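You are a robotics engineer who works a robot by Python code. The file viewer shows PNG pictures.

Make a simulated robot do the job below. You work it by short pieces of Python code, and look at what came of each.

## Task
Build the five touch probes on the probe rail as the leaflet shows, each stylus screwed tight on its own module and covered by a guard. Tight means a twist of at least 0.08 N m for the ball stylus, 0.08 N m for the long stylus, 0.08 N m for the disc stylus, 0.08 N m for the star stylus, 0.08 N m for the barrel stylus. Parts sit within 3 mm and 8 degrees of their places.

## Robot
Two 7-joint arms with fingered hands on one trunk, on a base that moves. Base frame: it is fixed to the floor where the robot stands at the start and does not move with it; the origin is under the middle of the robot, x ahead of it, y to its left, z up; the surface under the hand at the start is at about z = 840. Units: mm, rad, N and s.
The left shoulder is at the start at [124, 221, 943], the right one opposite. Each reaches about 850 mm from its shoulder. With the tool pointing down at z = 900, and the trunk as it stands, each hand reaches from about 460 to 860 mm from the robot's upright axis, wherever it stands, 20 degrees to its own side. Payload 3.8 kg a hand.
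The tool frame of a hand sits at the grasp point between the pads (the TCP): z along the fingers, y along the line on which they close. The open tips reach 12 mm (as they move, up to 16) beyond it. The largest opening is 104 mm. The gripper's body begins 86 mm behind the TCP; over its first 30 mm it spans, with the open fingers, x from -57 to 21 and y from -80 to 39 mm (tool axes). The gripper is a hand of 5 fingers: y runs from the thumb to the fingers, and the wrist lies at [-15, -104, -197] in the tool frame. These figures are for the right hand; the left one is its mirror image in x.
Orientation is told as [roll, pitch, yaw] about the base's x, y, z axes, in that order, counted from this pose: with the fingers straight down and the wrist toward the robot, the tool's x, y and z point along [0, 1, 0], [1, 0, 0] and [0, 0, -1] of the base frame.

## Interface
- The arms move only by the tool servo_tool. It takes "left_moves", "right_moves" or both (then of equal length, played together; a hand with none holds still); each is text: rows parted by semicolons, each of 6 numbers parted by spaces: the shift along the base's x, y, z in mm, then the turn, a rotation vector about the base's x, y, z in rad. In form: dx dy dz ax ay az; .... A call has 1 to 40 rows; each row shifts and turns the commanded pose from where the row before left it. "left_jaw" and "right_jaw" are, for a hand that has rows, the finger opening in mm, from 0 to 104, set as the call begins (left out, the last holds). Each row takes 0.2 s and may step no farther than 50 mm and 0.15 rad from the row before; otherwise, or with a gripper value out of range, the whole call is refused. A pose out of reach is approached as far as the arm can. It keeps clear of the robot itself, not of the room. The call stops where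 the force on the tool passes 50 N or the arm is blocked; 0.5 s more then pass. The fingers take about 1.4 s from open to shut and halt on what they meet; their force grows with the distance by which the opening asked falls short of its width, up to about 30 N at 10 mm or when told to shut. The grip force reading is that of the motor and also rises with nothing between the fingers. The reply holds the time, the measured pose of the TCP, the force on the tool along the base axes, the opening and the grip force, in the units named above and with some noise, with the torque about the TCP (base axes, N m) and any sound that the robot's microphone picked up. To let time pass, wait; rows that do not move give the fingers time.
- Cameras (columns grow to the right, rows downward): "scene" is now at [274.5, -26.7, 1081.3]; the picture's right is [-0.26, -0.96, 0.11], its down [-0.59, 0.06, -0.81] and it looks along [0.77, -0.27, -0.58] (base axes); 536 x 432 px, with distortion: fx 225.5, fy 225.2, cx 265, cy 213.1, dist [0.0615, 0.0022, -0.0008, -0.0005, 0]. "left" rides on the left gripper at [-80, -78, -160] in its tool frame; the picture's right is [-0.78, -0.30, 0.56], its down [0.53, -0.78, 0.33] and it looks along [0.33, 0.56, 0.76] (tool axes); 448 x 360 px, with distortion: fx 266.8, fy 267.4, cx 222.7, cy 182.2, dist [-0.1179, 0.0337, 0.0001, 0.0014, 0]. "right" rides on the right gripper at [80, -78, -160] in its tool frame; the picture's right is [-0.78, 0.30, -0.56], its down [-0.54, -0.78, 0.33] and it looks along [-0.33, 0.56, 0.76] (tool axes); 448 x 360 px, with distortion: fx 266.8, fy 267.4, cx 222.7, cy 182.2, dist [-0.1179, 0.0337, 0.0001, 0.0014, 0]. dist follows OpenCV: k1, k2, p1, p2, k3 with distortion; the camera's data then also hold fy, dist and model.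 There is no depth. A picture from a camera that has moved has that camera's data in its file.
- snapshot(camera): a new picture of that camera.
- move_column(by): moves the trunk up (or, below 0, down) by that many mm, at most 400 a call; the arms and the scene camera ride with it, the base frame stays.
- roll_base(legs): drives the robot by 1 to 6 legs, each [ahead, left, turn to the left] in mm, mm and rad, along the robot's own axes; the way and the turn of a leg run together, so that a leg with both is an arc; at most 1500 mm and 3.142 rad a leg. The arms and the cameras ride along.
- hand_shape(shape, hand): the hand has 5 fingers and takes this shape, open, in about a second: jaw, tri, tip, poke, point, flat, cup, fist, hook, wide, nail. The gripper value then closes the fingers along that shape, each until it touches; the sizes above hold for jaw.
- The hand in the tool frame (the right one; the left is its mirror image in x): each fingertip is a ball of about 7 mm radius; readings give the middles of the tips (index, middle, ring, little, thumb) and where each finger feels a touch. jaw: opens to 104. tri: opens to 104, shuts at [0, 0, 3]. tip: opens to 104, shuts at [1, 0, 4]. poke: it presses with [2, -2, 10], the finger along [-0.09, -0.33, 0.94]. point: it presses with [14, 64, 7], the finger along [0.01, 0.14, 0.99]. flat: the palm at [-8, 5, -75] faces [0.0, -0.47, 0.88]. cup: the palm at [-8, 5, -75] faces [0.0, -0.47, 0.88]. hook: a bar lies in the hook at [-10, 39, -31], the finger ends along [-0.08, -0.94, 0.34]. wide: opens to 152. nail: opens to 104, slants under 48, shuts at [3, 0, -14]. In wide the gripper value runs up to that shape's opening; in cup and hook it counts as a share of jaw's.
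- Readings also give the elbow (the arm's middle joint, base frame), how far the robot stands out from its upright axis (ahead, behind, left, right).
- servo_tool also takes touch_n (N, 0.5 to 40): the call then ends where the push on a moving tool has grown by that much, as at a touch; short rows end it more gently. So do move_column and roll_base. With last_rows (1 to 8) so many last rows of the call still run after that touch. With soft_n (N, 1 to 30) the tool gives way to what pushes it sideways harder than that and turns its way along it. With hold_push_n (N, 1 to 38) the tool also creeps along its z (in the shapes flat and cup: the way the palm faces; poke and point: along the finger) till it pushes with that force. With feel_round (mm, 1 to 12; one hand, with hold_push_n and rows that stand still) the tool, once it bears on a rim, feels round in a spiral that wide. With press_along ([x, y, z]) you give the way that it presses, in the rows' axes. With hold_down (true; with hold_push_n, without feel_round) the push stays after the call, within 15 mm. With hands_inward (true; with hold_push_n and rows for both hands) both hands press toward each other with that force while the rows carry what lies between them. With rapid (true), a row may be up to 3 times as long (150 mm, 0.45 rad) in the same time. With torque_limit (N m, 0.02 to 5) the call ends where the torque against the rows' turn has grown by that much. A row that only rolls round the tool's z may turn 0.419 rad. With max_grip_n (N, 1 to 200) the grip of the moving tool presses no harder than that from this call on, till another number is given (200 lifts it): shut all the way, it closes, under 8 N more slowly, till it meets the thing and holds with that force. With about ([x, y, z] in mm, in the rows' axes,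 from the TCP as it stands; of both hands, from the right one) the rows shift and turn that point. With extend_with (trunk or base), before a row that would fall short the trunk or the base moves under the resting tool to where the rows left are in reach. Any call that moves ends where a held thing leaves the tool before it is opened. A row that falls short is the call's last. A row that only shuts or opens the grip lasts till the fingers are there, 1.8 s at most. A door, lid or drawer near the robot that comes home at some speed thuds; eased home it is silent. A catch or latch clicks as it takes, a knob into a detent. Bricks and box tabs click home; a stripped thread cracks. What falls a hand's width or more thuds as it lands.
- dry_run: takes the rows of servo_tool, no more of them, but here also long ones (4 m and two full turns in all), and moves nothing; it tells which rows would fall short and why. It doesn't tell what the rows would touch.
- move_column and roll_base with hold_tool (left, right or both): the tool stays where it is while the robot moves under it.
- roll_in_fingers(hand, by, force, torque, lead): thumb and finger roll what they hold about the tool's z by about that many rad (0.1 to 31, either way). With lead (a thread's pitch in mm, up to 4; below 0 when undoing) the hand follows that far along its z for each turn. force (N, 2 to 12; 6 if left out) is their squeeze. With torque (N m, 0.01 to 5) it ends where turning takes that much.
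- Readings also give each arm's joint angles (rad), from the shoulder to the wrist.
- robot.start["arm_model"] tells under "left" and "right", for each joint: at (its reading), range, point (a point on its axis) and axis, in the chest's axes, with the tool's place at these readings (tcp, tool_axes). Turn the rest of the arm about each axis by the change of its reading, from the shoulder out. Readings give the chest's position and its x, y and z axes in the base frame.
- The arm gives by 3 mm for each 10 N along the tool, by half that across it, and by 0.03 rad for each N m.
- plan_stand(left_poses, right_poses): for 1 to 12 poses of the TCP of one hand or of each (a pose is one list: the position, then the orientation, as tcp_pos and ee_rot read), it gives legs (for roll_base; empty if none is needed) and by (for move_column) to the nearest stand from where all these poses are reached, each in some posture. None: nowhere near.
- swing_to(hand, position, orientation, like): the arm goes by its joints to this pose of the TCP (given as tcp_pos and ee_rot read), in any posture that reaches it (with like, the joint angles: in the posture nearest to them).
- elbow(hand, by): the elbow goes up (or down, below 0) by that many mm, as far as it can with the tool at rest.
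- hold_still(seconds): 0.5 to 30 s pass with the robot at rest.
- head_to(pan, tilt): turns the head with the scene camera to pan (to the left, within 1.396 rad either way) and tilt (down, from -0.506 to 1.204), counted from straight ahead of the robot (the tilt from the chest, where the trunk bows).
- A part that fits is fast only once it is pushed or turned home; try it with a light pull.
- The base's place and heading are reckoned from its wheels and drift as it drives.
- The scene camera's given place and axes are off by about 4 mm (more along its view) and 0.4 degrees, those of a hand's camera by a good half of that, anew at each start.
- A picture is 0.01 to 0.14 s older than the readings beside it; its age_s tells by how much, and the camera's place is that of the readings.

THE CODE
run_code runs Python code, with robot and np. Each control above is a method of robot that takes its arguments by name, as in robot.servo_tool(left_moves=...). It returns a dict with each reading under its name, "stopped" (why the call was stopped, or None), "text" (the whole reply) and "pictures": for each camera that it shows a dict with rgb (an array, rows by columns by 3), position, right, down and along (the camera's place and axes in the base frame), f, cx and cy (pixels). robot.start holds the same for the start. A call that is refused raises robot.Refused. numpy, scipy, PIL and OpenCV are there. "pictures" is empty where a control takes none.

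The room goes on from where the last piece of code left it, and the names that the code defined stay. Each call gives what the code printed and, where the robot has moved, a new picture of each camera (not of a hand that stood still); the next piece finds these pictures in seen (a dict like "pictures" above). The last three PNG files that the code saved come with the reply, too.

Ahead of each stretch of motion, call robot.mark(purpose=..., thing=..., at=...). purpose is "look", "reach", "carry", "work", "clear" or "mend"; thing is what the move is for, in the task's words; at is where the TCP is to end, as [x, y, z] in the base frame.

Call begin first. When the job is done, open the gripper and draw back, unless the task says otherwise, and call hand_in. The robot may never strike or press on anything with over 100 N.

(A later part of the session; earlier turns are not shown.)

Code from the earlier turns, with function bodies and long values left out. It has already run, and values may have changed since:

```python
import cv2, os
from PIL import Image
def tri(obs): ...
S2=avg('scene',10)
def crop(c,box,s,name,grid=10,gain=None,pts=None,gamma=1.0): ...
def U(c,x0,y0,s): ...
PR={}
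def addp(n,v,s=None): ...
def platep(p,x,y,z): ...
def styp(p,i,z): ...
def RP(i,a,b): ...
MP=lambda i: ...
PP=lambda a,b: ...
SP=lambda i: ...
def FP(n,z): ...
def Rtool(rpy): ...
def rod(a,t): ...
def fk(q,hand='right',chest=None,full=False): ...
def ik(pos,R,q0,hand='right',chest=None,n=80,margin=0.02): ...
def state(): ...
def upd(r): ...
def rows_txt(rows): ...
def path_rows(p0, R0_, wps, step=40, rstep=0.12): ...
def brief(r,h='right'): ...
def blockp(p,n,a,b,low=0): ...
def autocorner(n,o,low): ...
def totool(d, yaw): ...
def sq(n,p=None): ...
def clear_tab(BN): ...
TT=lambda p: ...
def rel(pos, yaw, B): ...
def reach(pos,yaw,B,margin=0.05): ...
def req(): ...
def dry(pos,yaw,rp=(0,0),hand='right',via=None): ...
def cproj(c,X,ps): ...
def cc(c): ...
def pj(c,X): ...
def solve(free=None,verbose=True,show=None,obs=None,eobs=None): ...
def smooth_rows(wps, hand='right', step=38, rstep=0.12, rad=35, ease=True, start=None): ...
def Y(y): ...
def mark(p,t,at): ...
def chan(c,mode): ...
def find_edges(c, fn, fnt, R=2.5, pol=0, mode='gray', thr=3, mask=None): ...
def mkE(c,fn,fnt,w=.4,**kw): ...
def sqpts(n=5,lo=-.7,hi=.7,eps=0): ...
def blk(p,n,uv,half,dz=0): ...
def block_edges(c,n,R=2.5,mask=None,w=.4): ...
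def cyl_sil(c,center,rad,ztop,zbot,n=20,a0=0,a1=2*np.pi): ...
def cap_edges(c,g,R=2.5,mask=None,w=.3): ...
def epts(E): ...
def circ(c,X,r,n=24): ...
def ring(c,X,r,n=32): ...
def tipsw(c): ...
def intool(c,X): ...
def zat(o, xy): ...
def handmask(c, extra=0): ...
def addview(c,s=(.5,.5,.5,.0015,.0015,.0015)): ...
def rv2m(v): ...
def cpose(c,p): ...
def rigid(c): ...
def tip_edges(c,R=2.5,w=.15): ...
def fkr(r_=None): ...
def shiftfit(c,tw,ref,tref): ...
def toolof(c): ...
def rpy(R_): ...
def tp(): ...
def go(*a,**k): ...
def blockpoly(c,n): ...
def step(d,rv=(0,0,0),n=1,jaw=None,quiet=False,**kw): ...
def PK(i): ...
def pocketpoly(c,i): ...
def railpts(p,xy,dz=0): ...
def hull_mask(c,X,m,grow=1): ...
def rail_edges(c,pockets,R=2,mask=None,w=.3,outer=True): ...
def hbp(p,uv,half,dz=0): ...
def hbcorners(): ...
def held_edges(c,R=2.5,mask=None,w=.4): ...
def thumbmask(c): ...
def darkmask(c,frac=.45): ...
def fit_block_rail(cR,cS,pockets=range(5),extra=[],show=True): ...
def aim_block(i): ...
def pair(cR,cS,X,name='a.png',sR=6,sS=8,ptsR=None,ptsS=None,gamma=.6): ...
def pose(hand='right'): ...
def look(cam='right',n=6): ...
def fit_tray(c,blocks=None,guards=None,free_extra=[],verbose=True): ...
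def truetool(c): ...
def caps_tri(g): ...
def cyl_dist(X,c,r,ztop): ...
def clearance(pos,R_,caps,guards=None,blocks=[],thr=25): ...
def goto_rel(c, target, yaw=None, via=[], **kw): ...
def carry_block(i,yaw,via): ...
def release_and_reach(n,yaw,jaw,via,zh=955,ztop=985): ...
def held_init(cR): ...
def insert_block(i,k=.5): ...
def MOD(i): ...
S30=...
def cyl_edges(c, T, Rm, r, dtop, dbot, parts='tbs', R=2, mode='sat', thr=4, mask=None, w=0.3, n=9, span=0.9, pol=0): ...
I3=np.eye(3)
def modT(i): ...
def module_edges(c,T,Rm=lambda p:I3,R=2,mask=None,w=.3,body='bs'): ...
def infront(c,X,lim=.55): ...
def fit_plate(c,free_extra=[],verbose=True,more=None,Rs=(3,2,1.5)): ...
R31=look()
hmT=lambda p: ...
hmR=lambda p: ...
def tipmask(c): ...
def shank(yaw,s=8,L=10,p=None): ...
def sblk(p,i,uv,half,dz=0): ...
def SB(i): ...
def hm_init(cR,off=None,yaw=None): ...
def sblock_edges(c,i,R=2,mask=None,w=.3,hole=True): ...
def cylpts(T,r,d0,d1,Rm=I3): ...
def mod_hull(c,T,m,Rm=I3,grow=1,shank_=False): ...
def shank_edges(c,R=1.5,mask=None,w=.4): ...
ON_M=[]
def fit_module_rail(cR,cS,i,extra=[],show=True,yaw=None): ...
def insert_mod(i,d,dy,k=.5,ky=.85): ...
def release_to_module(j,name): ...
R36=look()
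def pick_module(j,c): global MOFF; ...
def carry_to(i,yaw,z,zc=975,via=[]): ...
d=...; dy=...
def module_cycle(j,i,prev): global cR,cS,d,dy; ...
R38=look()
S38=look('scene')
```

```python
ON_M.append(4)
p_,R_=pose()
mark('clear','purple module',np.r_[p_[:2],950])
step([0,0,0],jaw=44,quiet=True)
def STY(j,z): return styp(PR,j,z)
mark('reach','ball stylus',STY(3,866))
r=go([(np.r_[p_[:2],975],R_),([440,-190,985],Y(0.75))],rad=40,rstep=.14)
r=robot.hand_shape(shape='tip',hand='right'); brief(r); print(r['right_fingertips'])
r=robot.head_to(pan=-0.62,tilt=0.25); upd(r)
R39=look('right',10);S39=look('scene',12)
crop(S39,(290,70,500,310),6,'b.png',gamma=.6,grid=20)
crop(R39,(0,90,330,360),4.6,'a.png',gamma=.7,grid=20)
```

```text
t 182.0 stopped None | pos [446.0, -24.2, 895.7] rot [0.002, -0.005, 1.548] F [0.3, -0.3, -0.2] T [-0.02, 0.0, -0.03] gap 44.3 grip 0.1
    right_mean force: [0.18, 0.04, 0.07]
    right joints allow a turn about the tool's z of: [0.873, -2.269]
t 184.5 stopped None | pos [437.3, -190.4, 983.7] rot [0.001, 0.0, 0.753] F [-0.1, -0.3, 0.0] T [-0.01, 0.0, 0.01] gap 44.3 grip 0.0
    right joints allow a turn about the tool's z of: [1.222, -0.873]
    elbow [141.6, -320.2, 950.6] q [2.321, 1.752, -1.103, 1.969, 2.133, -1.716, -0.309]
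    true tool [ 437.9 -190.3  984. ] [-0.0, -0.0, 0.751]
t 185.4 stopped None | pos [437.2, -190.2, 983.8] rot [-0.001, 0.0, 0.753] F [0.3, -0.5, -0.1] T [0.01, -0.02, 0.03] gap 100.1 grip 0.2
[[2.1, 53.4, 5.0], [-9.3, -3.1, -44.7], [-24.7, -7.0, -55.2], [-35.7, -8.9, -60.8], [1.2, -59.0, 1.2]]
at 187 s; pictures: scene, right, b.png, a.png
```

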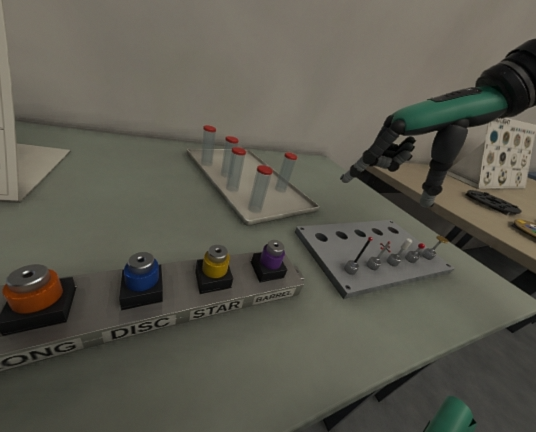

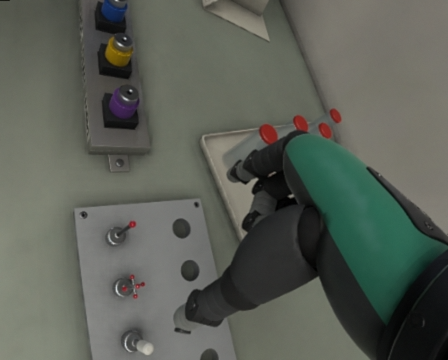

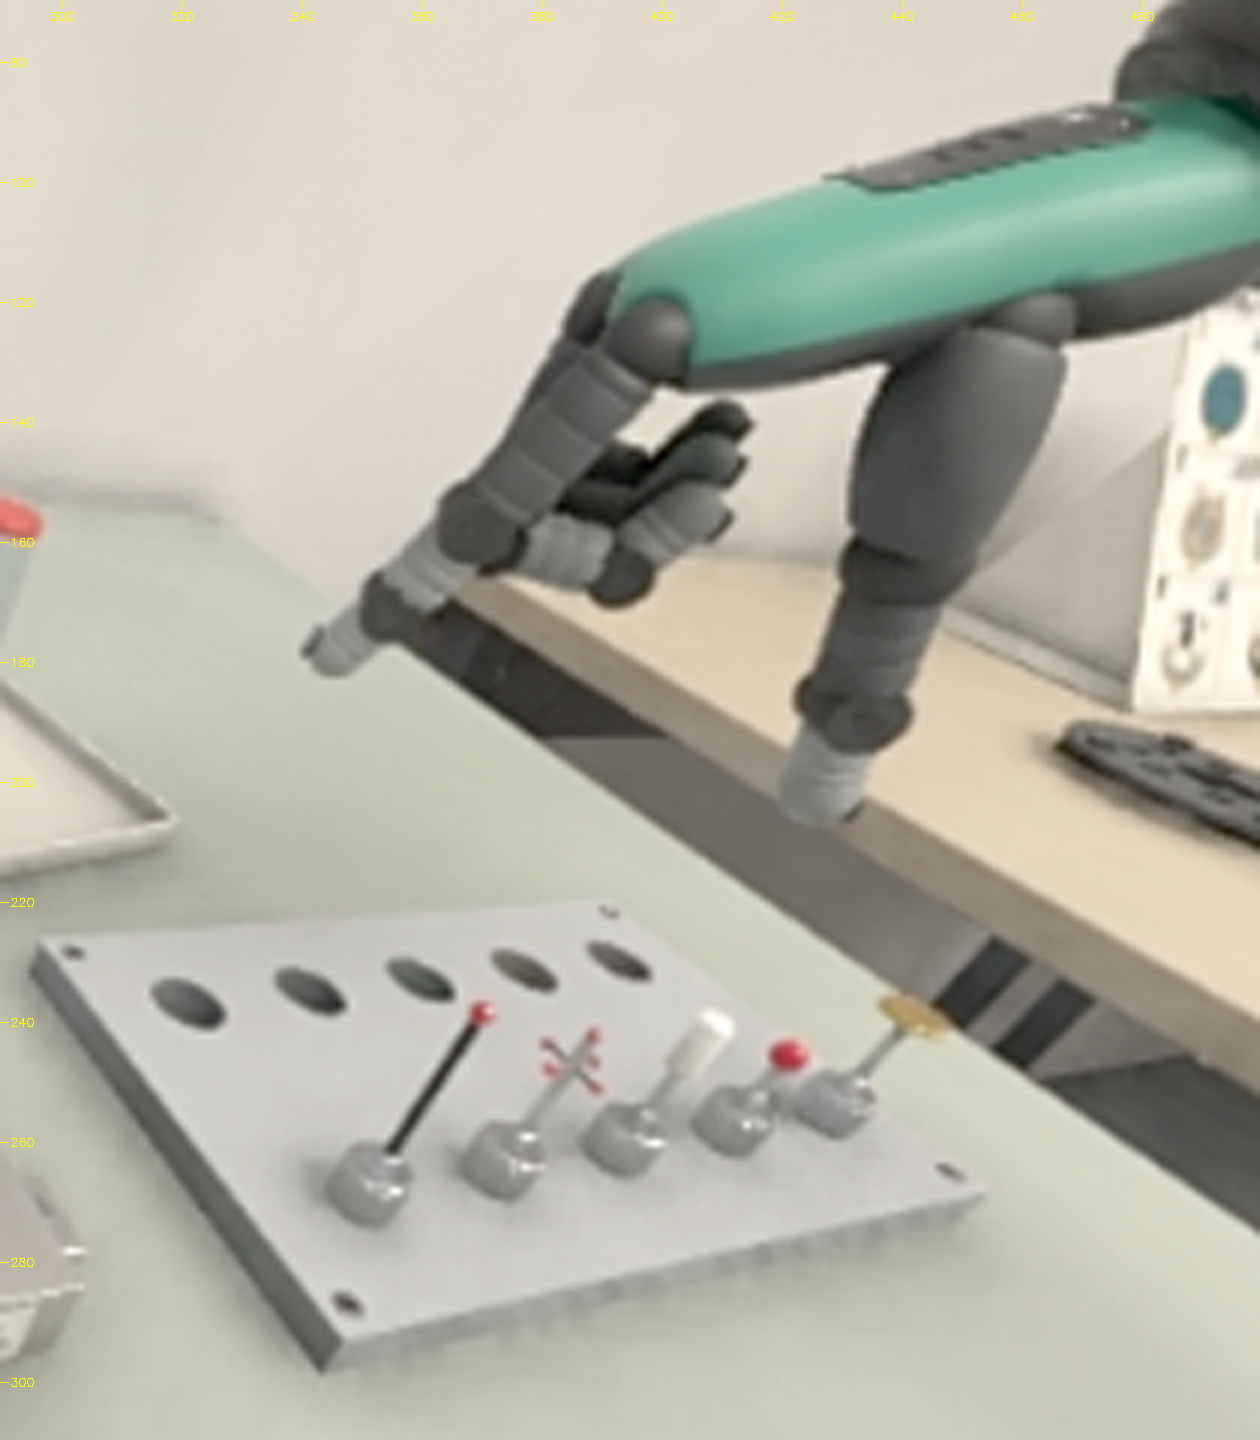

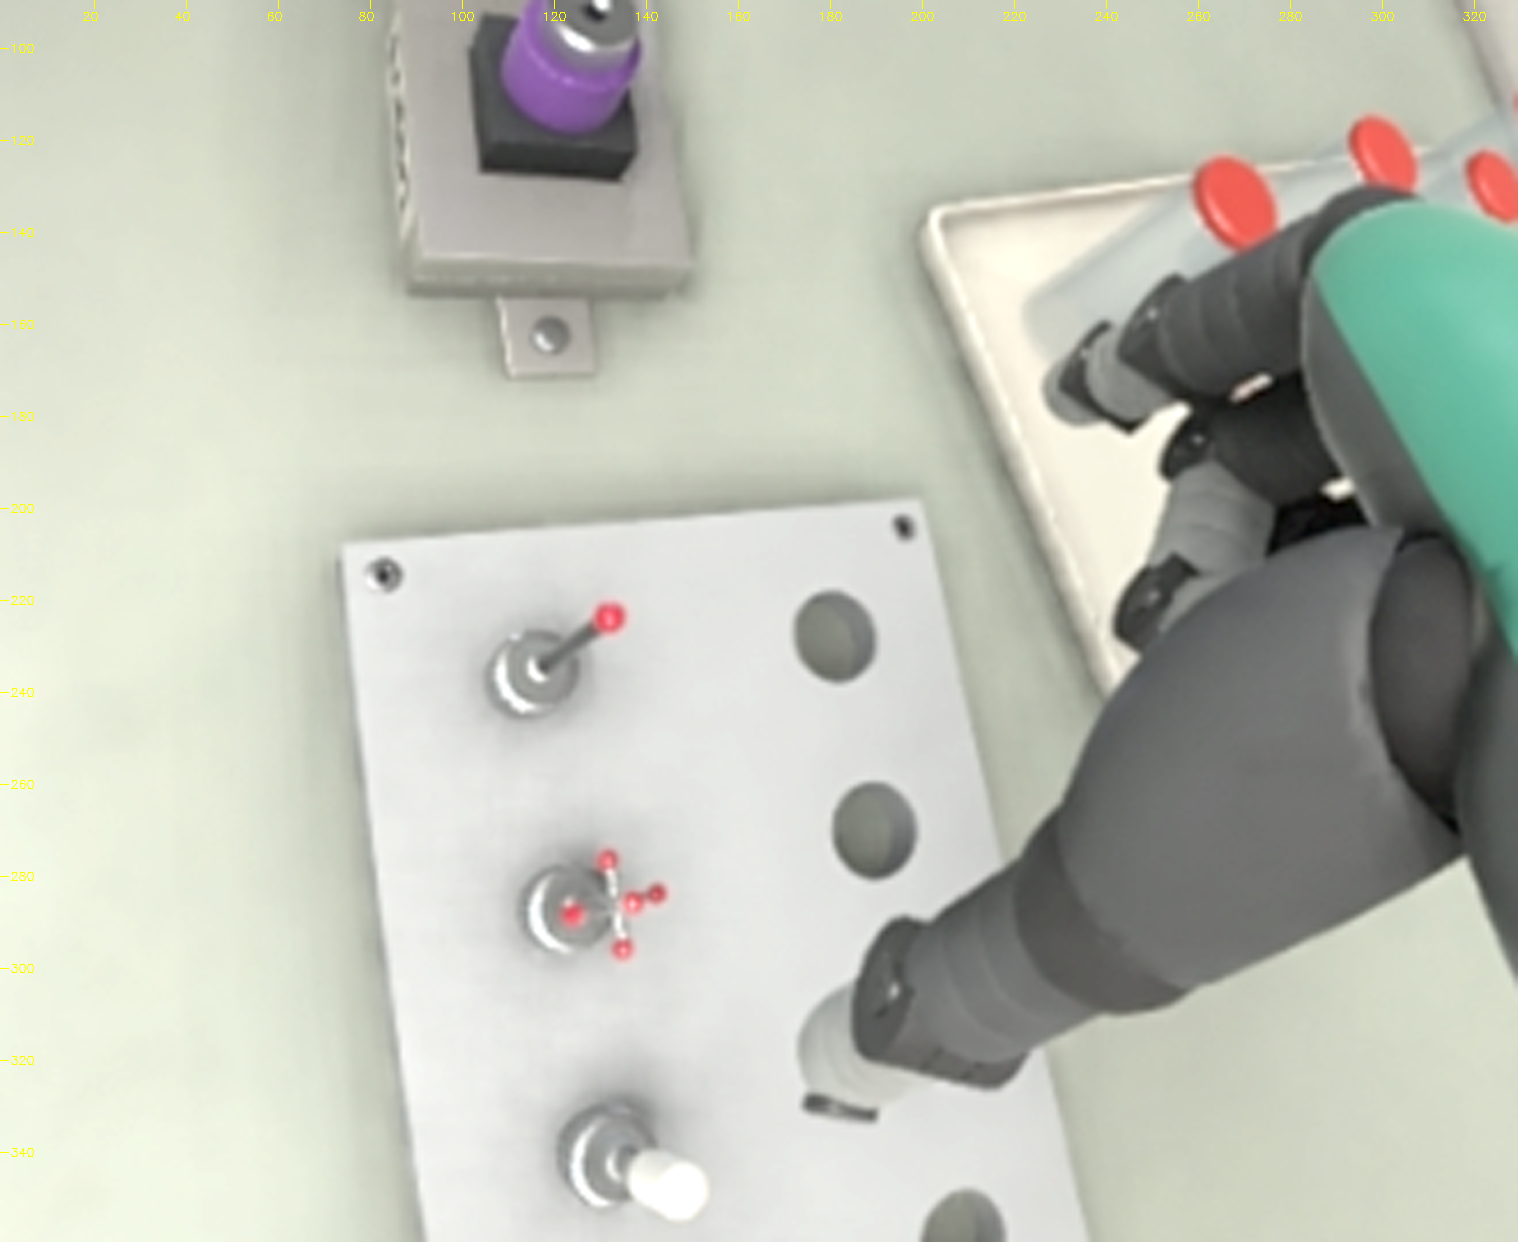

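```python
r9=U(cc(R39),0,90,4.6); s9=U(cc(S39),290,70,6)
for n,o in dict(mDIP=[r9(1170,603),s9(622,577)],mPIP=[r9(1205,455),s9(490,545)],iPIP=[r9(1170,340),s9(480,525)],iDIP=[r9(1105,378),s9(392,607)]).items():
    X,e=tri(o); print(n,intool(R39,X),e)
for n,o in dict(s1=[r9(608,860),s9(548,1043)],s2=[r9(657,894),s9(597,1061)],s3=[r9(622,948),s9(597,1088)],s4=[r9(572,914),s9(549,1069)],top=[r9(634,903),s9(594,1035)],long=[r9(610,617),s9(482,1014)]).items():
    X,e=tri(o); print(n,X,X[:2]-STY(1,0)[:2],e)
im1=crop(R36,(0,230,175,360),6,None,gamma=.8); im2=crop(S2,(335,255,510,330),6,None,gamma=.8)
Image.fromarray(np.vstack([im1,im2])).save('a.png')
crop(R31,(0,225,200,360),7,'b.png',gamma=.8)
```

```text
mDIP [ -5.77   4.43 -32.17] [array([-0.3,  0.2]), array([-0.1, -0.1])]
mPIP [ -7.53  33.04 -29.57] [array([ 0.9, -0.5]), array([0.1, 0.5])]
iPIP [  8.21  41.28 -36.57] [array([ 1.1, -0.7]), array([0.2, 0.7])]
iDIP [  3.73  49.11 -12.13] [array([ 1.2, -0.7]), array([0.2, 0.7])]
s1 [ 398.54 -199.33  904.37] [1.65 8.44] [array([ 3.8, -2.1]), array([1.8, 1.8])]
s2 [ 397.01 -209.28  904.88] [ 0.11 -1.51] [array([-4.4,  2.3]), array([-2. , -2.1])]
s3 [ 392.99 -216.83  893.81] [-3.91 -9.06] [array([-1.9,  1.1]), array([-0.9, -0.9])]
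s4 [ 394.19 -206.24  894.42] [-2.71  1.53] [array([ 6.3, -3.7]), array([3.1, 3. ])]
top [ 396.08 -208.21  909.78] [-0.81 -0.44] [array([ 0.9, -0.5]), array([0.4, 0.5])]
long [ 404.84 -158.91  922.74] [ 7.94 48.86] [array([ 0.8, -0.4]), array([0.3, 0.4])]
at 187 s; pictures: a.png, b.png
```

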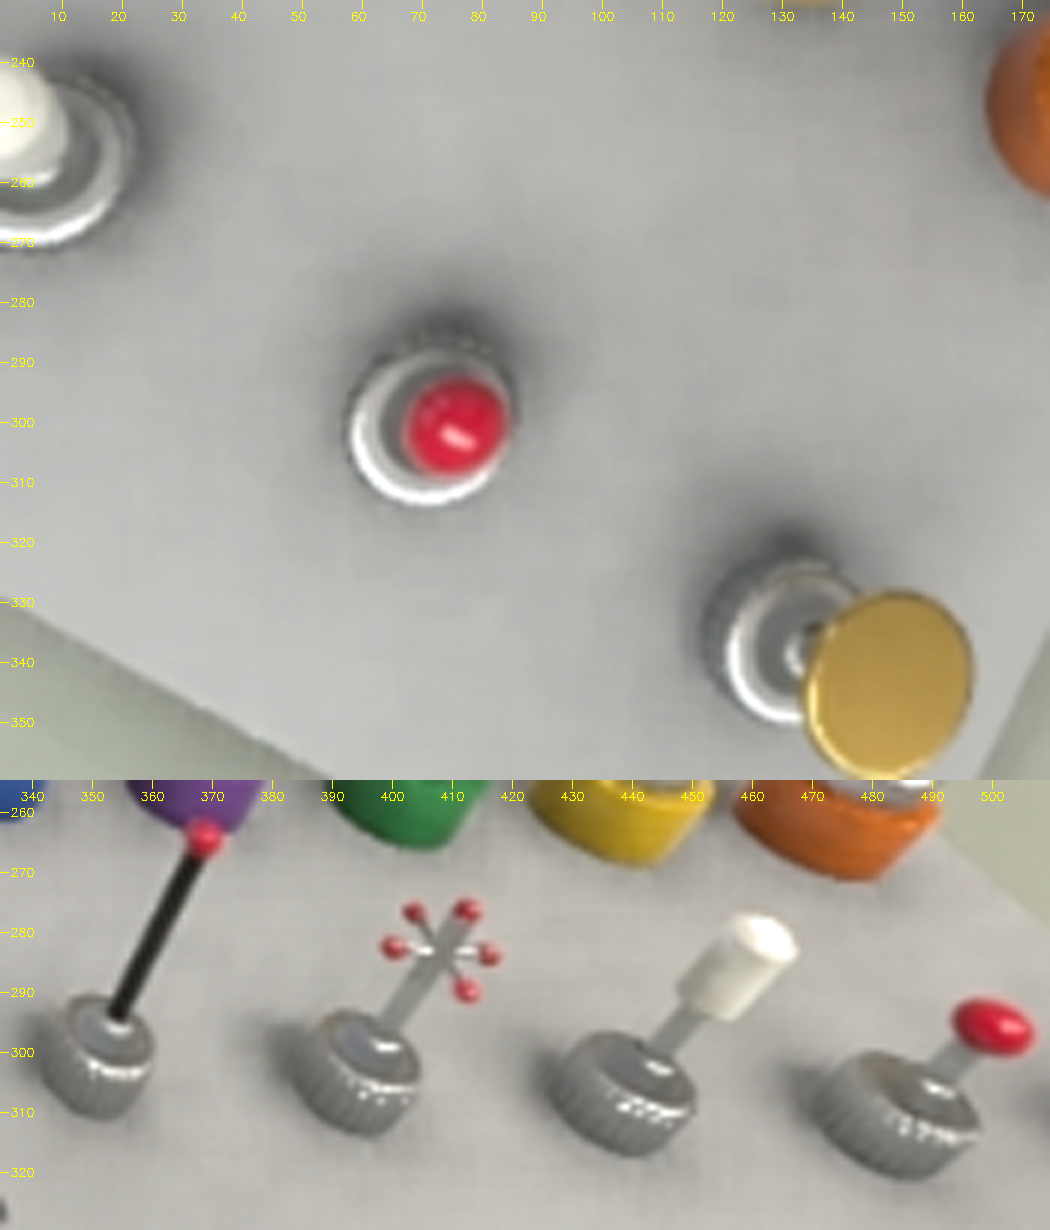

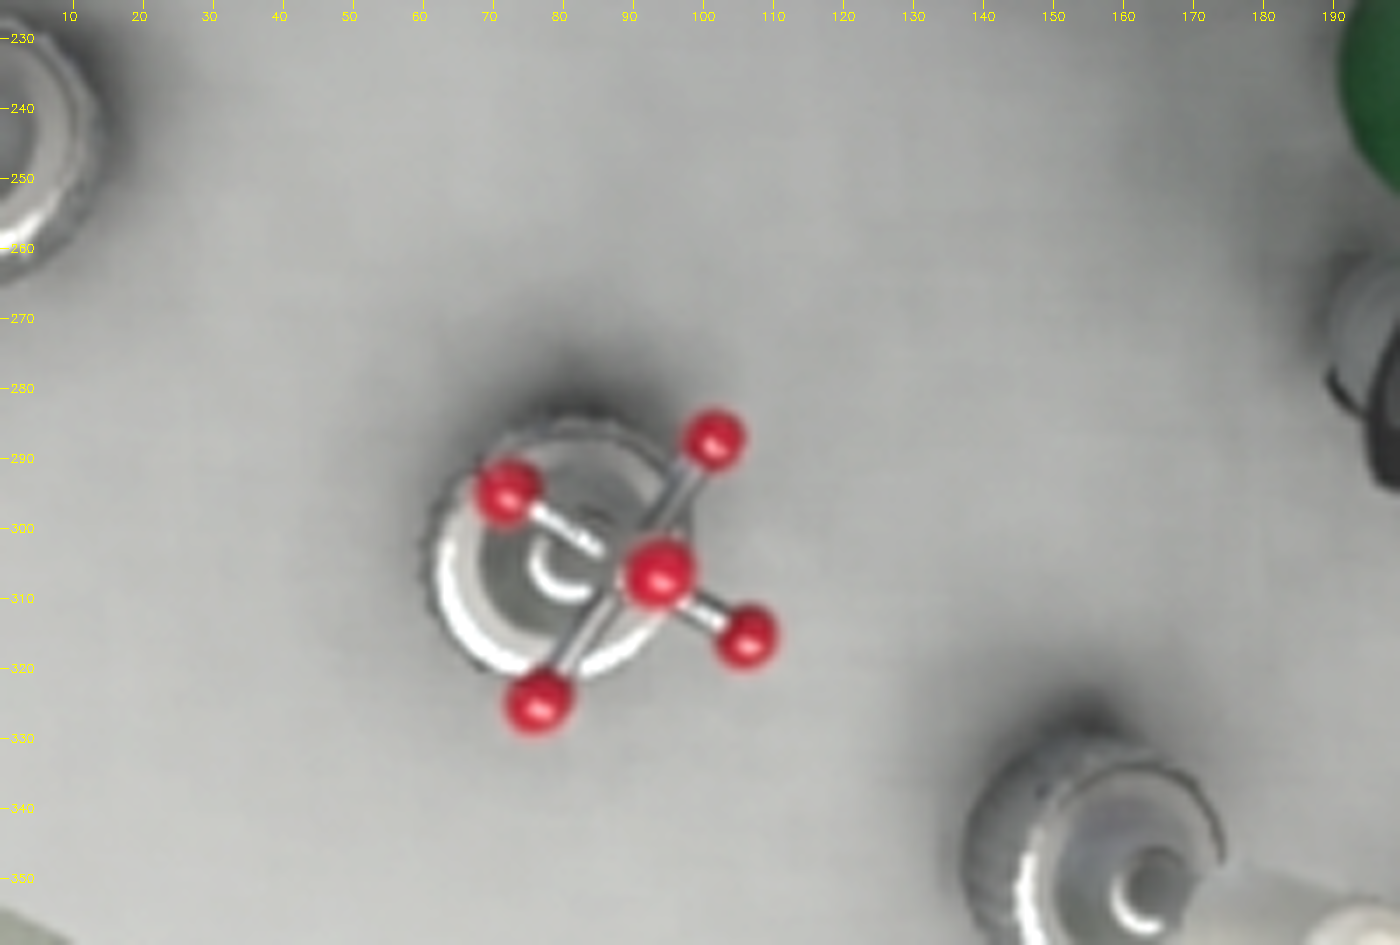

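```python
addp('hub',[9,13.5],[2,3])
def hubT(j): return lambda p:styp(p,j,p['plate'][3]+p['hub'][1])
def hub_edges(c,T,Rm=lambda p:I3,R=1.5,mask=None,w=.3,parts='bst'):
    return cyl_edges(c,T,Rm,lambda p:p['hub'][0],lambda p:0*p['hub'][0]+.8,lambda p:p['hub'][1],parts,R=R,mode='gray',thr=3,mask=mask,w=w,span=.85)
def holeT(j): return lambda p:platep(p,0,(2-j)*p['plate'][4],p['plate'][3])
addp('ph',[12],[2])
def platehole_edges(c,j,R=2,mask=None,w=.3):
    z0=lambda p:0*p['ph'][0]
    return cyl_edges(c,holeT(j),lambda p:I3,lambda p:p['ph'][0],z0,z0,'nt',R=R,mode='gray',thr=6,mask=mask,w=w,n=7)
for i in range(5): addp('sm%d'%i,[0,0,0],[.4,.4,.5])
def smT(i): return lambda p:sblk(p,i,np.zeros((1,2)),1)[0]+p['sm%d'%i]+[0,0,p['md'][3]]
addview(R39,(1.2,1.2,1.2,.002,.002,.002)); addview(S39,(.7,.7,.7,.002,.002,.002))
for R_ in(2.5,1.5):
    E=[]
    for c in(R39,S39):
        m=handmask(c,2)
        for j in range(5):
            if infront(c,MOD(j)): E+=platehole_edges(c,j,R=R_,mask=m)
            if infront(c,SB(j)): E+=module_edges(c,smT(j),R=R_,mask=m,w=.2)
    for c,js in((R39,(0,1,2)),(S39,(0,1,2,3)),(S2,(0,1,2,3)),(S30,(0,1,2)),(R36,(3,4)),(R31,(1,2))):
        for j in js: E+=hub_edges(c,hubT(j),R=R_,w=.2)
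    solve(free=['hub','ph',R39['vp'],S39['vp']],obs=[],eobs=E,verbose=R_==1.5)
im1=crop(S39,(340,230,450,285),14,None,pts=epts([e for e in E if e[1] is S39])); im2=crop(S2,(335,270,445,325),14,None,pts=epts([e for e in E if e[1] is S2]))
Image.fromarray(np.vstack([im1,im2])).save('a.png')
```

```text
hub [8.348, 14.7003] +- [0.081, 0.34]
ph [11.8224] +- [0.193]
v62 [1.133, -0.0183, 0.4829, -0.0004, -0.0012, -0.0003] +- [0.558, 0.535, 0.515, 0.002, 0.002, 0.001]
v63 [0.2431, 0.9289, -0.2314, -0.0016, 0.0006, -0.0006] +- [0.44, 0.379, 0.443, 0.001, 0.002, 0.001]
rms/max 
edges s0.30 s0.63 s0.76 s0.35 s0.74 s0.89 s0.35 s0.81 s1.00 s0.23 s0.63 s0.62 s0.37 s0.52 s0.62 s0.17 s0.51 s0.91 r1.16 r1.03 r0.64 r0.67 r0.88 r0.75 r1.39 r0.97 r1.00 r0.59 r1.43 r1.46
at 187 s; pictures: a.png
```

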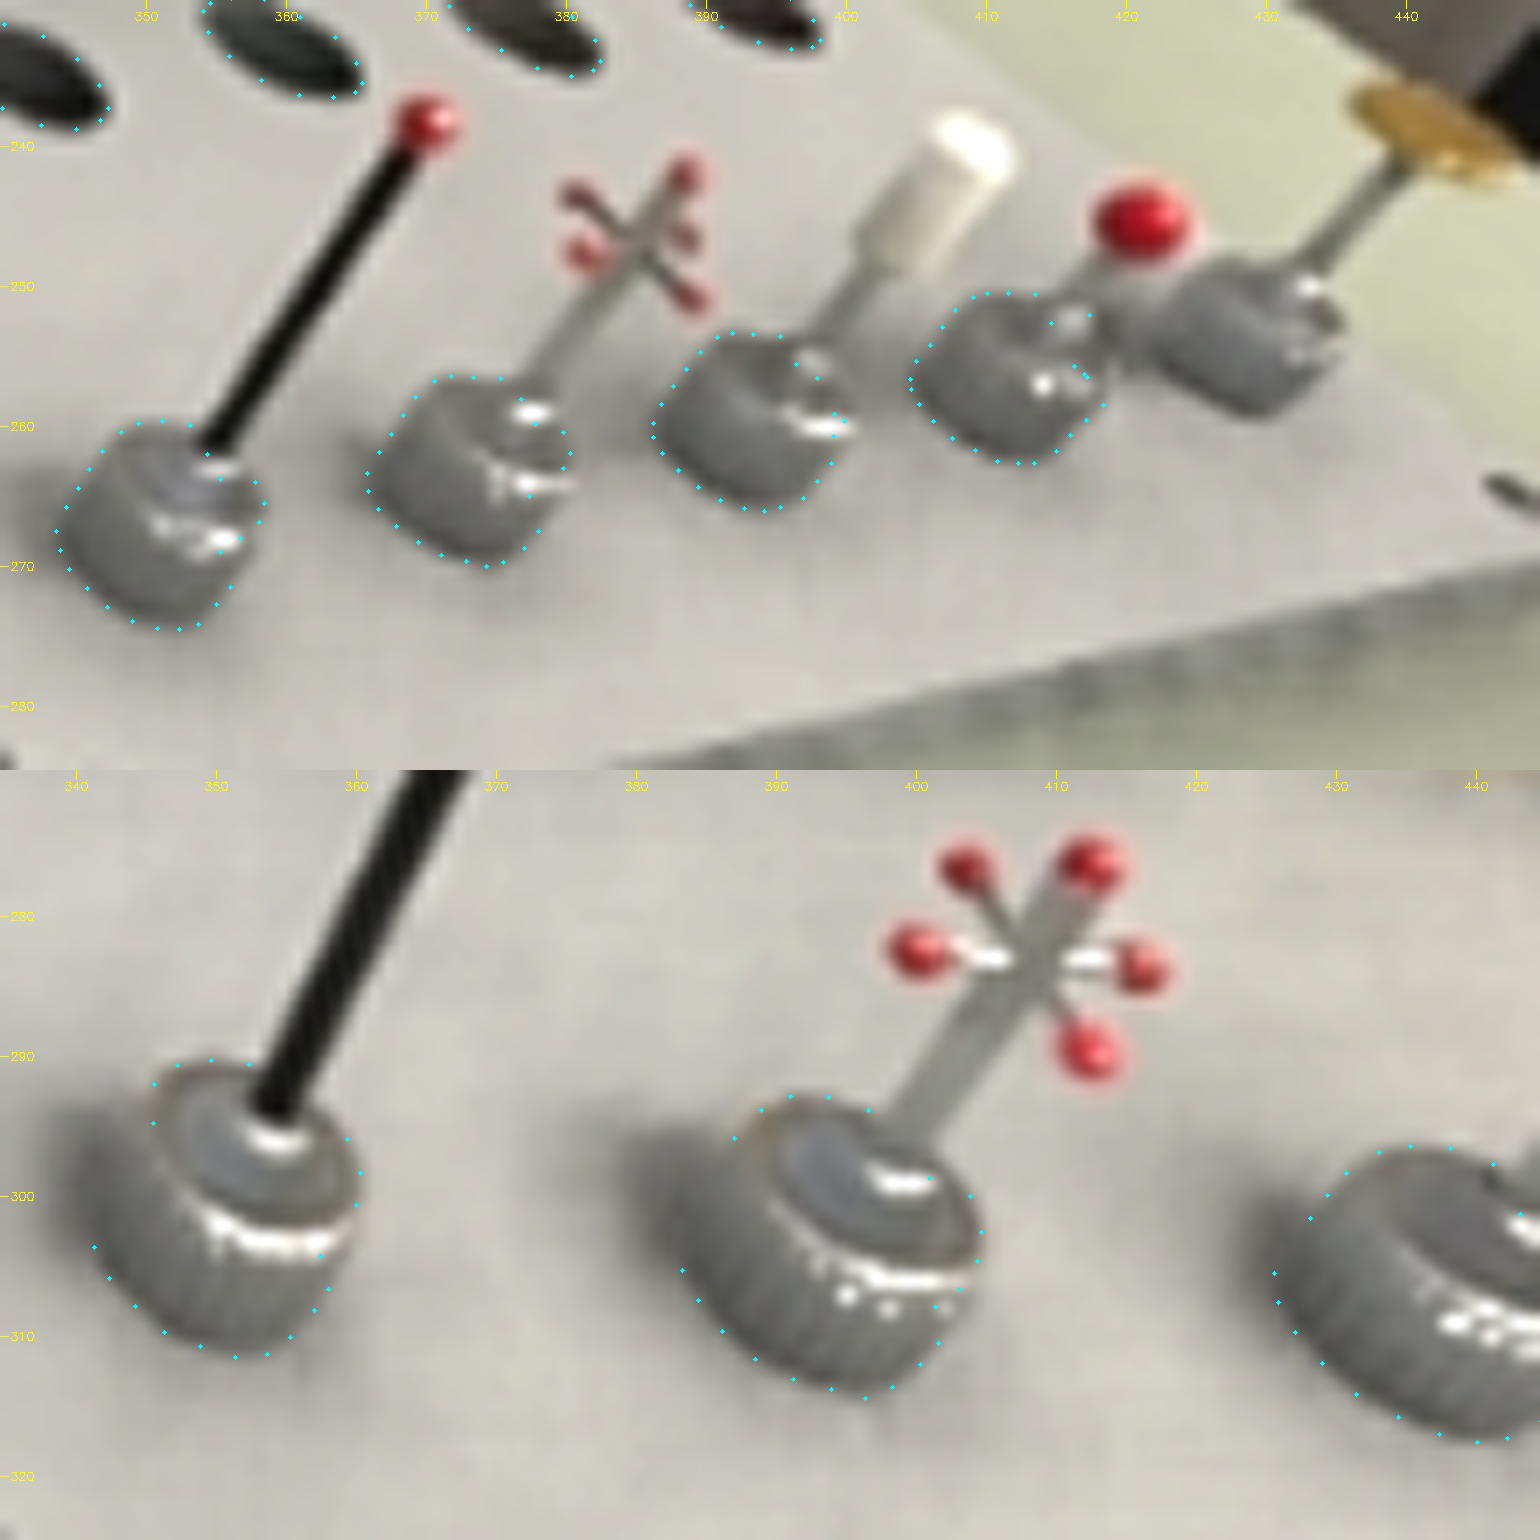

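```python
def caps_from(chains):
    out=[]
    for nm,ch in chains:
        for (a,ra_),(b,rb_) in zip(ch[:-1],ch[1:]):
            for t in np.linspace(0,1,9): out.append((nm,np.array(a)*(1-t)+np.array(b)*t,ra_*(1-t)+rb_*t))
    return out
def chains_tip(g):
    h=g/2+7.3; k=(h-31.3)
    return [('index',[((2,h,4),7),((4,37+.8*k,-10),8.5),((8,40+.35*k,-36),10),((11,22,-80),12)]),
     ('thumb',[((0,-h,3),8),((3,-42-.8*k,-17.5),10),((3,-44-.45*k,-52),12),((10,-32,-92),16)]),
     ('middle',[((-8,26,-82),12),((-7.5,33,-30),10),((-7.5,4.4,-32),8.5),((-9.3,-3,-45),7)]),
     ('ring',[((-26,24,-80),12),((-28,24,-34),10),((-26,0,-38),8.5),((-25,-7,-58),7)]),
     ('little',[((-44,20,-82),12),((-48,18,-42),10),((-40,-3,-44),8.5),((-36,-9,-63),7)]),
     ('palm',[((9,15,-90),14),((5,-55,-135),20)]),('palm',[((-15,15,-90),14),((-15,-55,-135),24)]),('palm',[((-44,12,-90),14),((-35,-55,-135),22)])]
# styli as stacks of (radius, z from, z to) over the hub's underside
SHAPE={0:[(1.7,14,66),(2.8,65,71)],1:[(2,14,52),(12,42,47),(2.3,52,56.5)],2:[(2,14,36),(5,35,53)],3:[(2,14,31),(5,31,39.5)],4:[(2,14,43),(10,42.5,45.5)]}
SN=['long','star','barrel','ball','disc']
def sty_clear(pos,R_,caps,places,thr=20):
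    X=np.array([c[1] for c in caps])@R_.T+pos; rr=np.array([c[2] for c in caps]); out={}
    for j,b in places.items():
        best=(99,'')
        for rad,z0,z1 in SHAPE[j]:
            dr=np.linalg.norm(X[:,:2]-b[:2],axis=1)-rad; dz=np.maximum(X[:,2]-b[2]-z1,b[2]+z0-X[:,2])
            d=np.where((dr>0)&(dz>0),np.hypot(dr,dz),np.maximum(dr,dz))-rr; i=d.argmin()
            if d[i]<best[0]: best=(round(float(d[i]),1),caps[i][0])
        if best[0]<thr: out[SN[j]]=best
    return out
ZP=PR['plate'][3]
left=[0,1,2,3,4]
for j in(3,0,4,1,2):
    for y in(.2,.35,.5,.65,.8):
        pl={k:STY(k,ZP) for k in left}
        print(SN[j],y,'tip',sty_clear(STY(j,869.5)-Y(y)@[1,0,0],Y(y),caps_from(chains_tip(30)),pl),'| tri',sty_clear(STY(j,869.5),Y(y),caps_tri(30),pl))
    left.remove(j)
```

```text
ball 0.2 tip {'ball': (-0.6, 'middle'), 'disc': (5.5, 'little')} | tri {'ball': (12.5, 'thumb'), 'disc': (5.6, 'little')}
ball 0.35 tip {'ball': (-0.6, 'middle'), 'disc': (9.0, 'little')} | tri {'barrel': (17.0, 'index'), 'ball': (12.5, 'thumb'), 'disc': (9.0, 'little')}
ball 0.5 tip {'barrel': (16.5, 'index'), 'ball': (-0.6, 'middle'), 'disc': (13.7, 'little')} | tri {'barrel': (11.8, 'index'), 'ball': (12.5, 'thumb'), 'disc': (13.7, 'little')}
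ball 0.65 tip {'barrel': (11.3, 'index'), 'ball': (-0.6, 'middle'), 'disc': (14.9, 'thumb')} | tri {'barrel': (6.2, 'index'), 'ball': (12.5, 'thumb'), 'disc': (15.9, 'thumb')}
ball 0.8 tip {'barrel': (6.3, 'index'), 'ball': (-0.6, 'middle'), 'disc': (9.4, 'thumb')} | tri {'barrel': (1.3, 'index'), 'ball': (12.5, 'thumb'), 'disc': (10.4, 'thumb')}
long 0.2 tip {'long': (-0.6, 'middle'), 'star': (3.3, 'little')} | tri {'long': (12.8, 'thumb'), 'star': (3.4, 'little')}
long 0.35 tip {'long': (-0.6, 'middle'), 'star': (6.5, 'little')} | tri {'long': (12.8, 'thumb'), 'star': (6.6, 'little')}
long 0.5 tip {'long': (-0.6, 'middle'), 'star': (11.2, 'little')} | tri {'long': (12.8, 'thumb'), 'star': (11.2, 'little')}
long 0.65 tip {'long': (-0.6, 'middle'), 'star': (12.8, 'thumb')} | tri {'long': (12.8, 'thumb'), 'star': (13.8, 'thumb')}
long 0.8 tip {'long': (-0.6, 'middle'), 'star': (7.2, 'thumb')} | tri {'long': (12.8, 'thumb'), 'star': (8.2, 'thumb')}
disc 0.2 tip {'disc': (-8.1, 'middle')} | tri {'disc': (8.7, 'ring')}
disc 0.35 tip {'disc': (-8.1, 'middle')} | tri {'disc': (8.7, 'ring')}
disc 0.5 tip {'disc': (-8.1, 'middle')} | tri {'disc': (8.7, 'ring')}
disc 0.65 tip {'disc': (-8.1, 'middle')} | tri {'disc': (8.7, 'ring')}
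disc 0.8 tip {'disc': (-8.1, 'middle')} | tri {'disc': (8.7, 'ring')}
star 0.2 tip {'star': (-9.6, 'middle'), 'barrel': (3.9, 'little')} | tri {'star': (6.3, 'ring'), 'barrel': (4.2, 'little')}
star 0.35 tip {'star': (-9.6, 'middle'), 'barrel': (9.4, 'little')} | tri {'star': (6.3, 'ring'), 'barrel': (9.6, 'little')}
star 0.5 tip {'star': (-9.6, 'middle'), 'barrel': (15.4, 'little')} | tri {'star': (6.3, 'ring'), 'barrel': (15.4, 'little')}
star 0.65 tip {'star': (-9.6, 'middle'), 'barrel': (19.5, 'thumb')} | tri {'star': (6.3, 'ring')}
star 0.8 tip {'star': (-9.6, 'middle'), 'barrel': (13.8, 'thumb')} | tri {'star': (6.3, 'ring'), 'barrel': (14.7, 'thumb')}
barrel 0.2 tip {'barrel': (-3.9, 'middle')} | tri {'barrel': (12.5, 'ring')}
barrel 0.35 tip {'barrel': (-3.9, 'middle')} | tri {'barrel': (12.5, 'ring')}
barrel 0.5 tip {'barrel': (-3.9, 'middle')} | tri {'barrel': (12.5, 'thumb')}
barrel 0.65 tip {'barrel': (-3.9, 'middle')} | tri {'barrel': (12.5, 'thumb')}
barrel 0.8 tip {'barrel': (-3.9, 'middle')} | tri {'barrel': (12.5, 'ring')}
at 187 s; pictures: none, as the robot has not moved
```

```python
ys=0.55
tb=STY(3,870)-Y(ys)@[1,0,0]
r=go([(np.r_[tb[:2],975],Y(ys)),(np.r_[tb[:2],922],Y(ys))],jaw=32,rad=40); print(r['right_fingertips'])
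R40=look('right',10);S40=look('scene',10)
def redblob(c,X,rad):
    # centre of a red ball near where X projects
    u,v=pj(c,X)[0]; rp=np.linalg.norm(circ(c,X,rad)-[u,v],axis=1).max(); im=chan(c,'red'); f=c['rgb'].astype(float)
    yy,xx=np.mgrid[:im.shape[0],:im.shape[1]]
    for it in range(3):
        m=np.hypot(xx-u,yy-v)<rp+(4 if it==0 else 2); s=(f[...,0]-f[...,1])*((f[...,0]-f[...,1])>1.5*(f[...,1]-f[...,2])); top=s[m].max()
        if top<12: return None
        w=np.clip(s/(.45*top),0,1)*m*(s>.15*top)
        hull=np.zeros(im.shape,np.uint8); q=np.argwhere(w>.95)[:,::-1].astype(np.int32)
        if len(q)>3: cv2.fillConvexPoly(hull,cv2.convexHull(q),1); w=np.maximum(w,cv2.erode(hull,np.ones((3,3),np.uint8)))
        u,v=(w*xx).sum()/w.sum(),(w*yy).sum()/w.sum()
    return (c,u,v)
PLATE_S=[0,1,2,3,4]
def fit_plate2(c,Rs=(3,1.5),verbose=True,balls=True):
    addview(c,(1.2,1.2,1.2,.002,.002,.002) if c['name']=='right' else (.7,.7,.7,.002,.002,.002)); m=handmask(c,3)
    for R_ in Rs:
        E=[];O=[]
        for j in range(5):
            if infront(c,MOD(j)): E+=platehole_edges(c,j,R=R_,mask=m)
        for j,rad in((0,2.8),(3,5)):
            if balls and j in PLATE_S and infront(c,SP(j)(PR)):
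                u,v=pj(c,SP(j)(PR))[0]
                if 8<u<c['rgb'].shape[1]-8 and 8<v<c['rgb'].shape[0]-8 and m[int(v),int(u)]:
                    o=redblob(c,SP(j)(PR),rad)
                    if o: O.append((SP(j),o,.6))
        for a,b in((0,2),(1,2),(0,3),(1,3)):
            X=PP(a,b)(PR)
            if infront(c,X):
                u,v=pj(c,X)[0]
                if 8<u<c['rgb'].shape[1]-8 and 8<v<c['rgb'].shape[0]-8 and m[int(v),int(u)]:
                    g=chan(c,'gray'); yy,xx=np.mgrid[:g.shape[0],:g.shape[1]]; mm=np.hypot(xx-u,yy-v)<5; lo=g[mm].min(); w=np.clip(lo+.4*(np.percentile(g[mm],90)-lo)-g,0,None)*mm
                    O.append((PP(a,b),(c,(w*xx).sum()/w.sum(),(w*yy).sum()/w.sum()),.5))
        solve(free=[c['vp']],obs=O,eobs=E,verbose=verbose and R_==Rs[-1])
    return epts(E)+[np.array(o[1][1:]) for o in O]
q=fit_plate2(R40); q2=fit_plate2(S40); print(truetool(R40)[0],tb)
pair(R40,S40,STY(3,885),sR=3,sS=7,ptsR=q+[ring(R40,STY(j,870),8.5) for j in range(5)],ptsS=q2)
```

```text
t 188.3 stopped None | pos [380.4, -305.0, 921.1] rot [-0.001, -0.002, 0.549] F [-0.7, -0.2, 0.3] T [0.03, 0.03, -0.02] gap 34.4 grip 4.8
    right joints allow a turn about the tool's z of: [3.84, -0.873]
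    elbow [57.5, -298.0, 909.4] q [2.393, 2.093, -1.279, 1.925, 2.018, -1.731, -0.555]
    true tool [ 380.4 -305.1  921.4] [0.001, -0.002, 0.549]
[[0.2, 19.2, 3.1], [-7.5, -4.2, -47.6], [-24.9, -8.2, -55.0], [-35.7, -8.9, -60.8], [-0.4, -23.9, 2.5]]
v64 [1.0326, 0.6248, 0.5223, -0.0001, -0.001, 0.0009] +- [0.453, 0.499, 0.461, 0.002, 0.002, 0.001]
rms/max r 0.09/0.2
edges r0.17 r0.13 r0.13 r0.15 r0.12 r0.20 r0.12
v65 [0.0518, -0.3155, 0.0419, -0.0003, -0.0005, -0.0001] +- [0.56, 0.626, 0.589, 0.001, 0.002, 0.001]
rms/max s 0.44/1.2
edges s0.17 s0.09 s0.21 s0.10 s0.11 s0.10 s0.20 s0.14 s0.16 s0.17
[ 381.63 -304.38  922.04] [ 379.71 -306.84  870.  ]
at 188 s; pictures: scene, right, a.png
```

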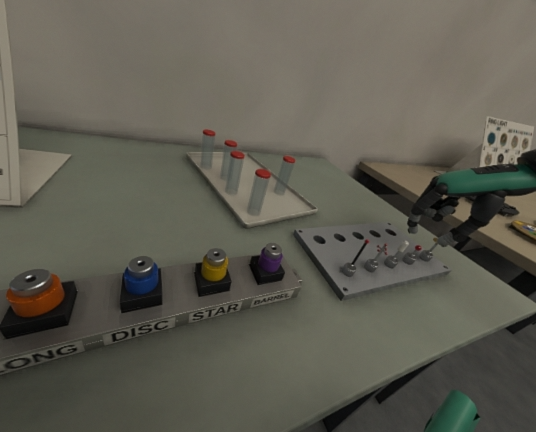

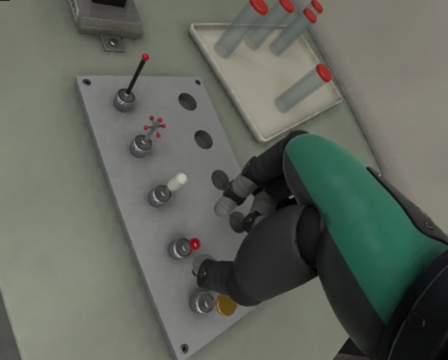

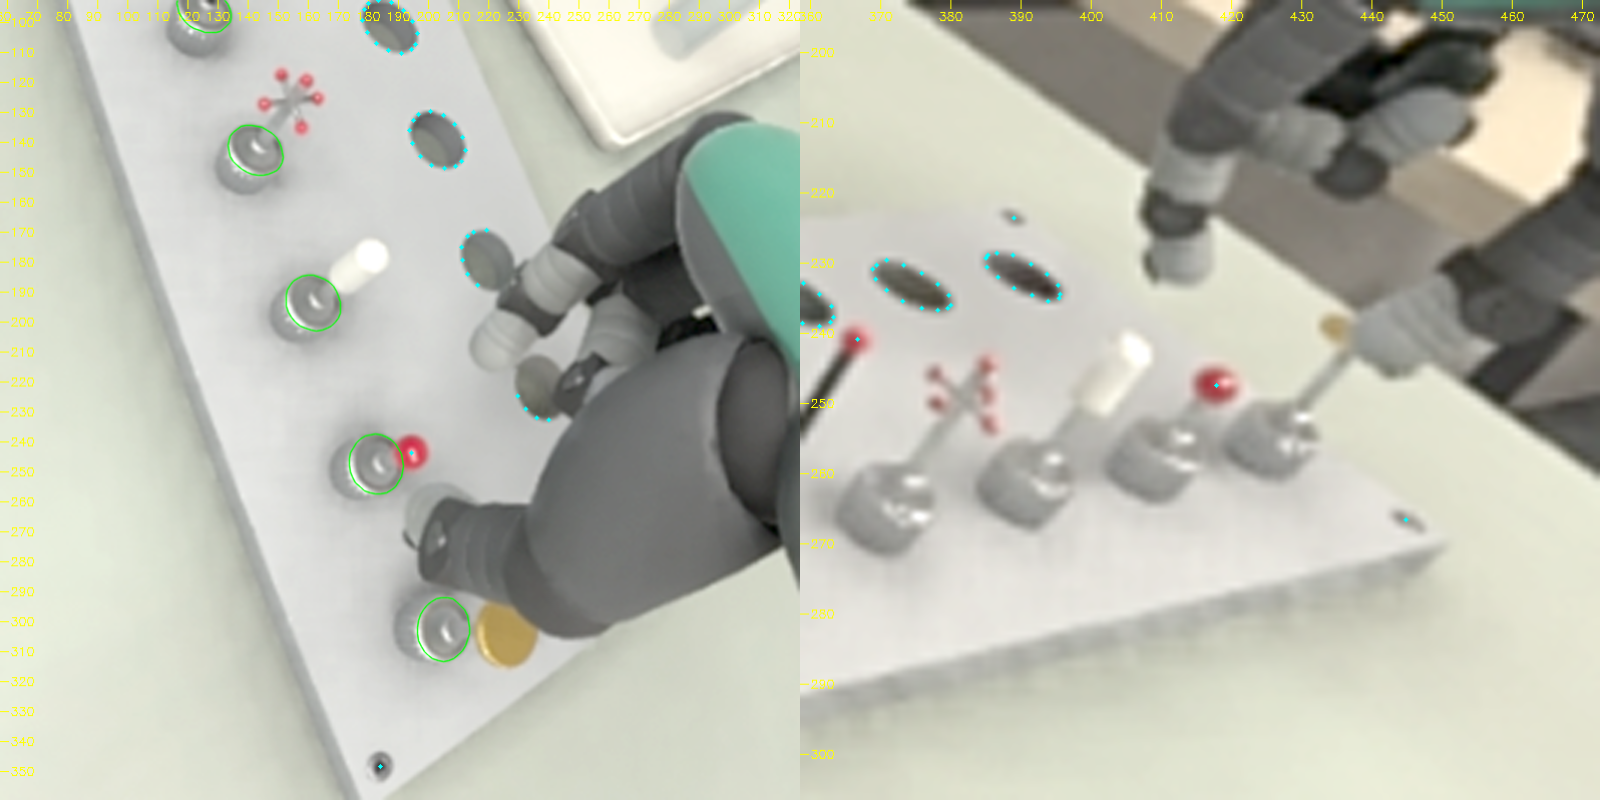

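```python
tb=STY(3,869.8)-Y(ys)@[0.3,-1.0,0]
pt,Rt=truetool(R40); d=tb-pt
rows=[np.r_[d[0]/2,d[1]/2,-9,0,0,0]]*2+[np.r_[0,0,(d[2]+18)/6,0,0,0]]*6
r=robot.servo_tool(right_moves=rows_txt(rows),touch_n=3); brief(r); print(r['right_fingertips'])
R41=look('right',10);S41=look('scene',10)
q=fit_plate2(R41,balls=False); pt,Rt=truetool(R41); print(pt,tb,'hub in tool',(STY(3,863)-pt)@Rt)
pair(R41,S41,STY(3,880),sR=6,sS=10,ptsR=q+[ring(R41,STY(j,870),8.5) for j in range(5)]+[circ(R41,SP(3)(PR),5)],ptsS=[circ(S41,SP(3)(PR),5)])
```

```text
t 190.9 stopped None | pos [379.5, -306.6, 870.7] rot [-0.001, -0.002, 0.549] F [-0.6, -0.2, 0.6] T [0.01, -0.04, -0.02] gap 31.9 grip 0.2
    right joints allow a turn about the tool's z of: [3.84, -1.047]
[[0.4, 23.1, 3.8], [-8.9, -4.9, -47.5], [-25.7, -7.4, -55.5], [-36.3, -7.7, -61.9], [0.1, -24.2, 2.8]]
v66 [0.8696, 0.3992, 0.2348, 0.0001, -0.0008, 0.0003] +- [0.688, 0.599, 0.671, 0.002, 0.002, 0.002]
rms/max r 0.10/0.2
edges r0.20 r0.11 r0.16 r0.11
[ 380.84 -306.11  871.2 ] [ 380.2  -305.72  869.8 ] hub in tool [ 0.98 -1.37  8.2 ]
at 191 s; pictures: scene, right, a.png
```

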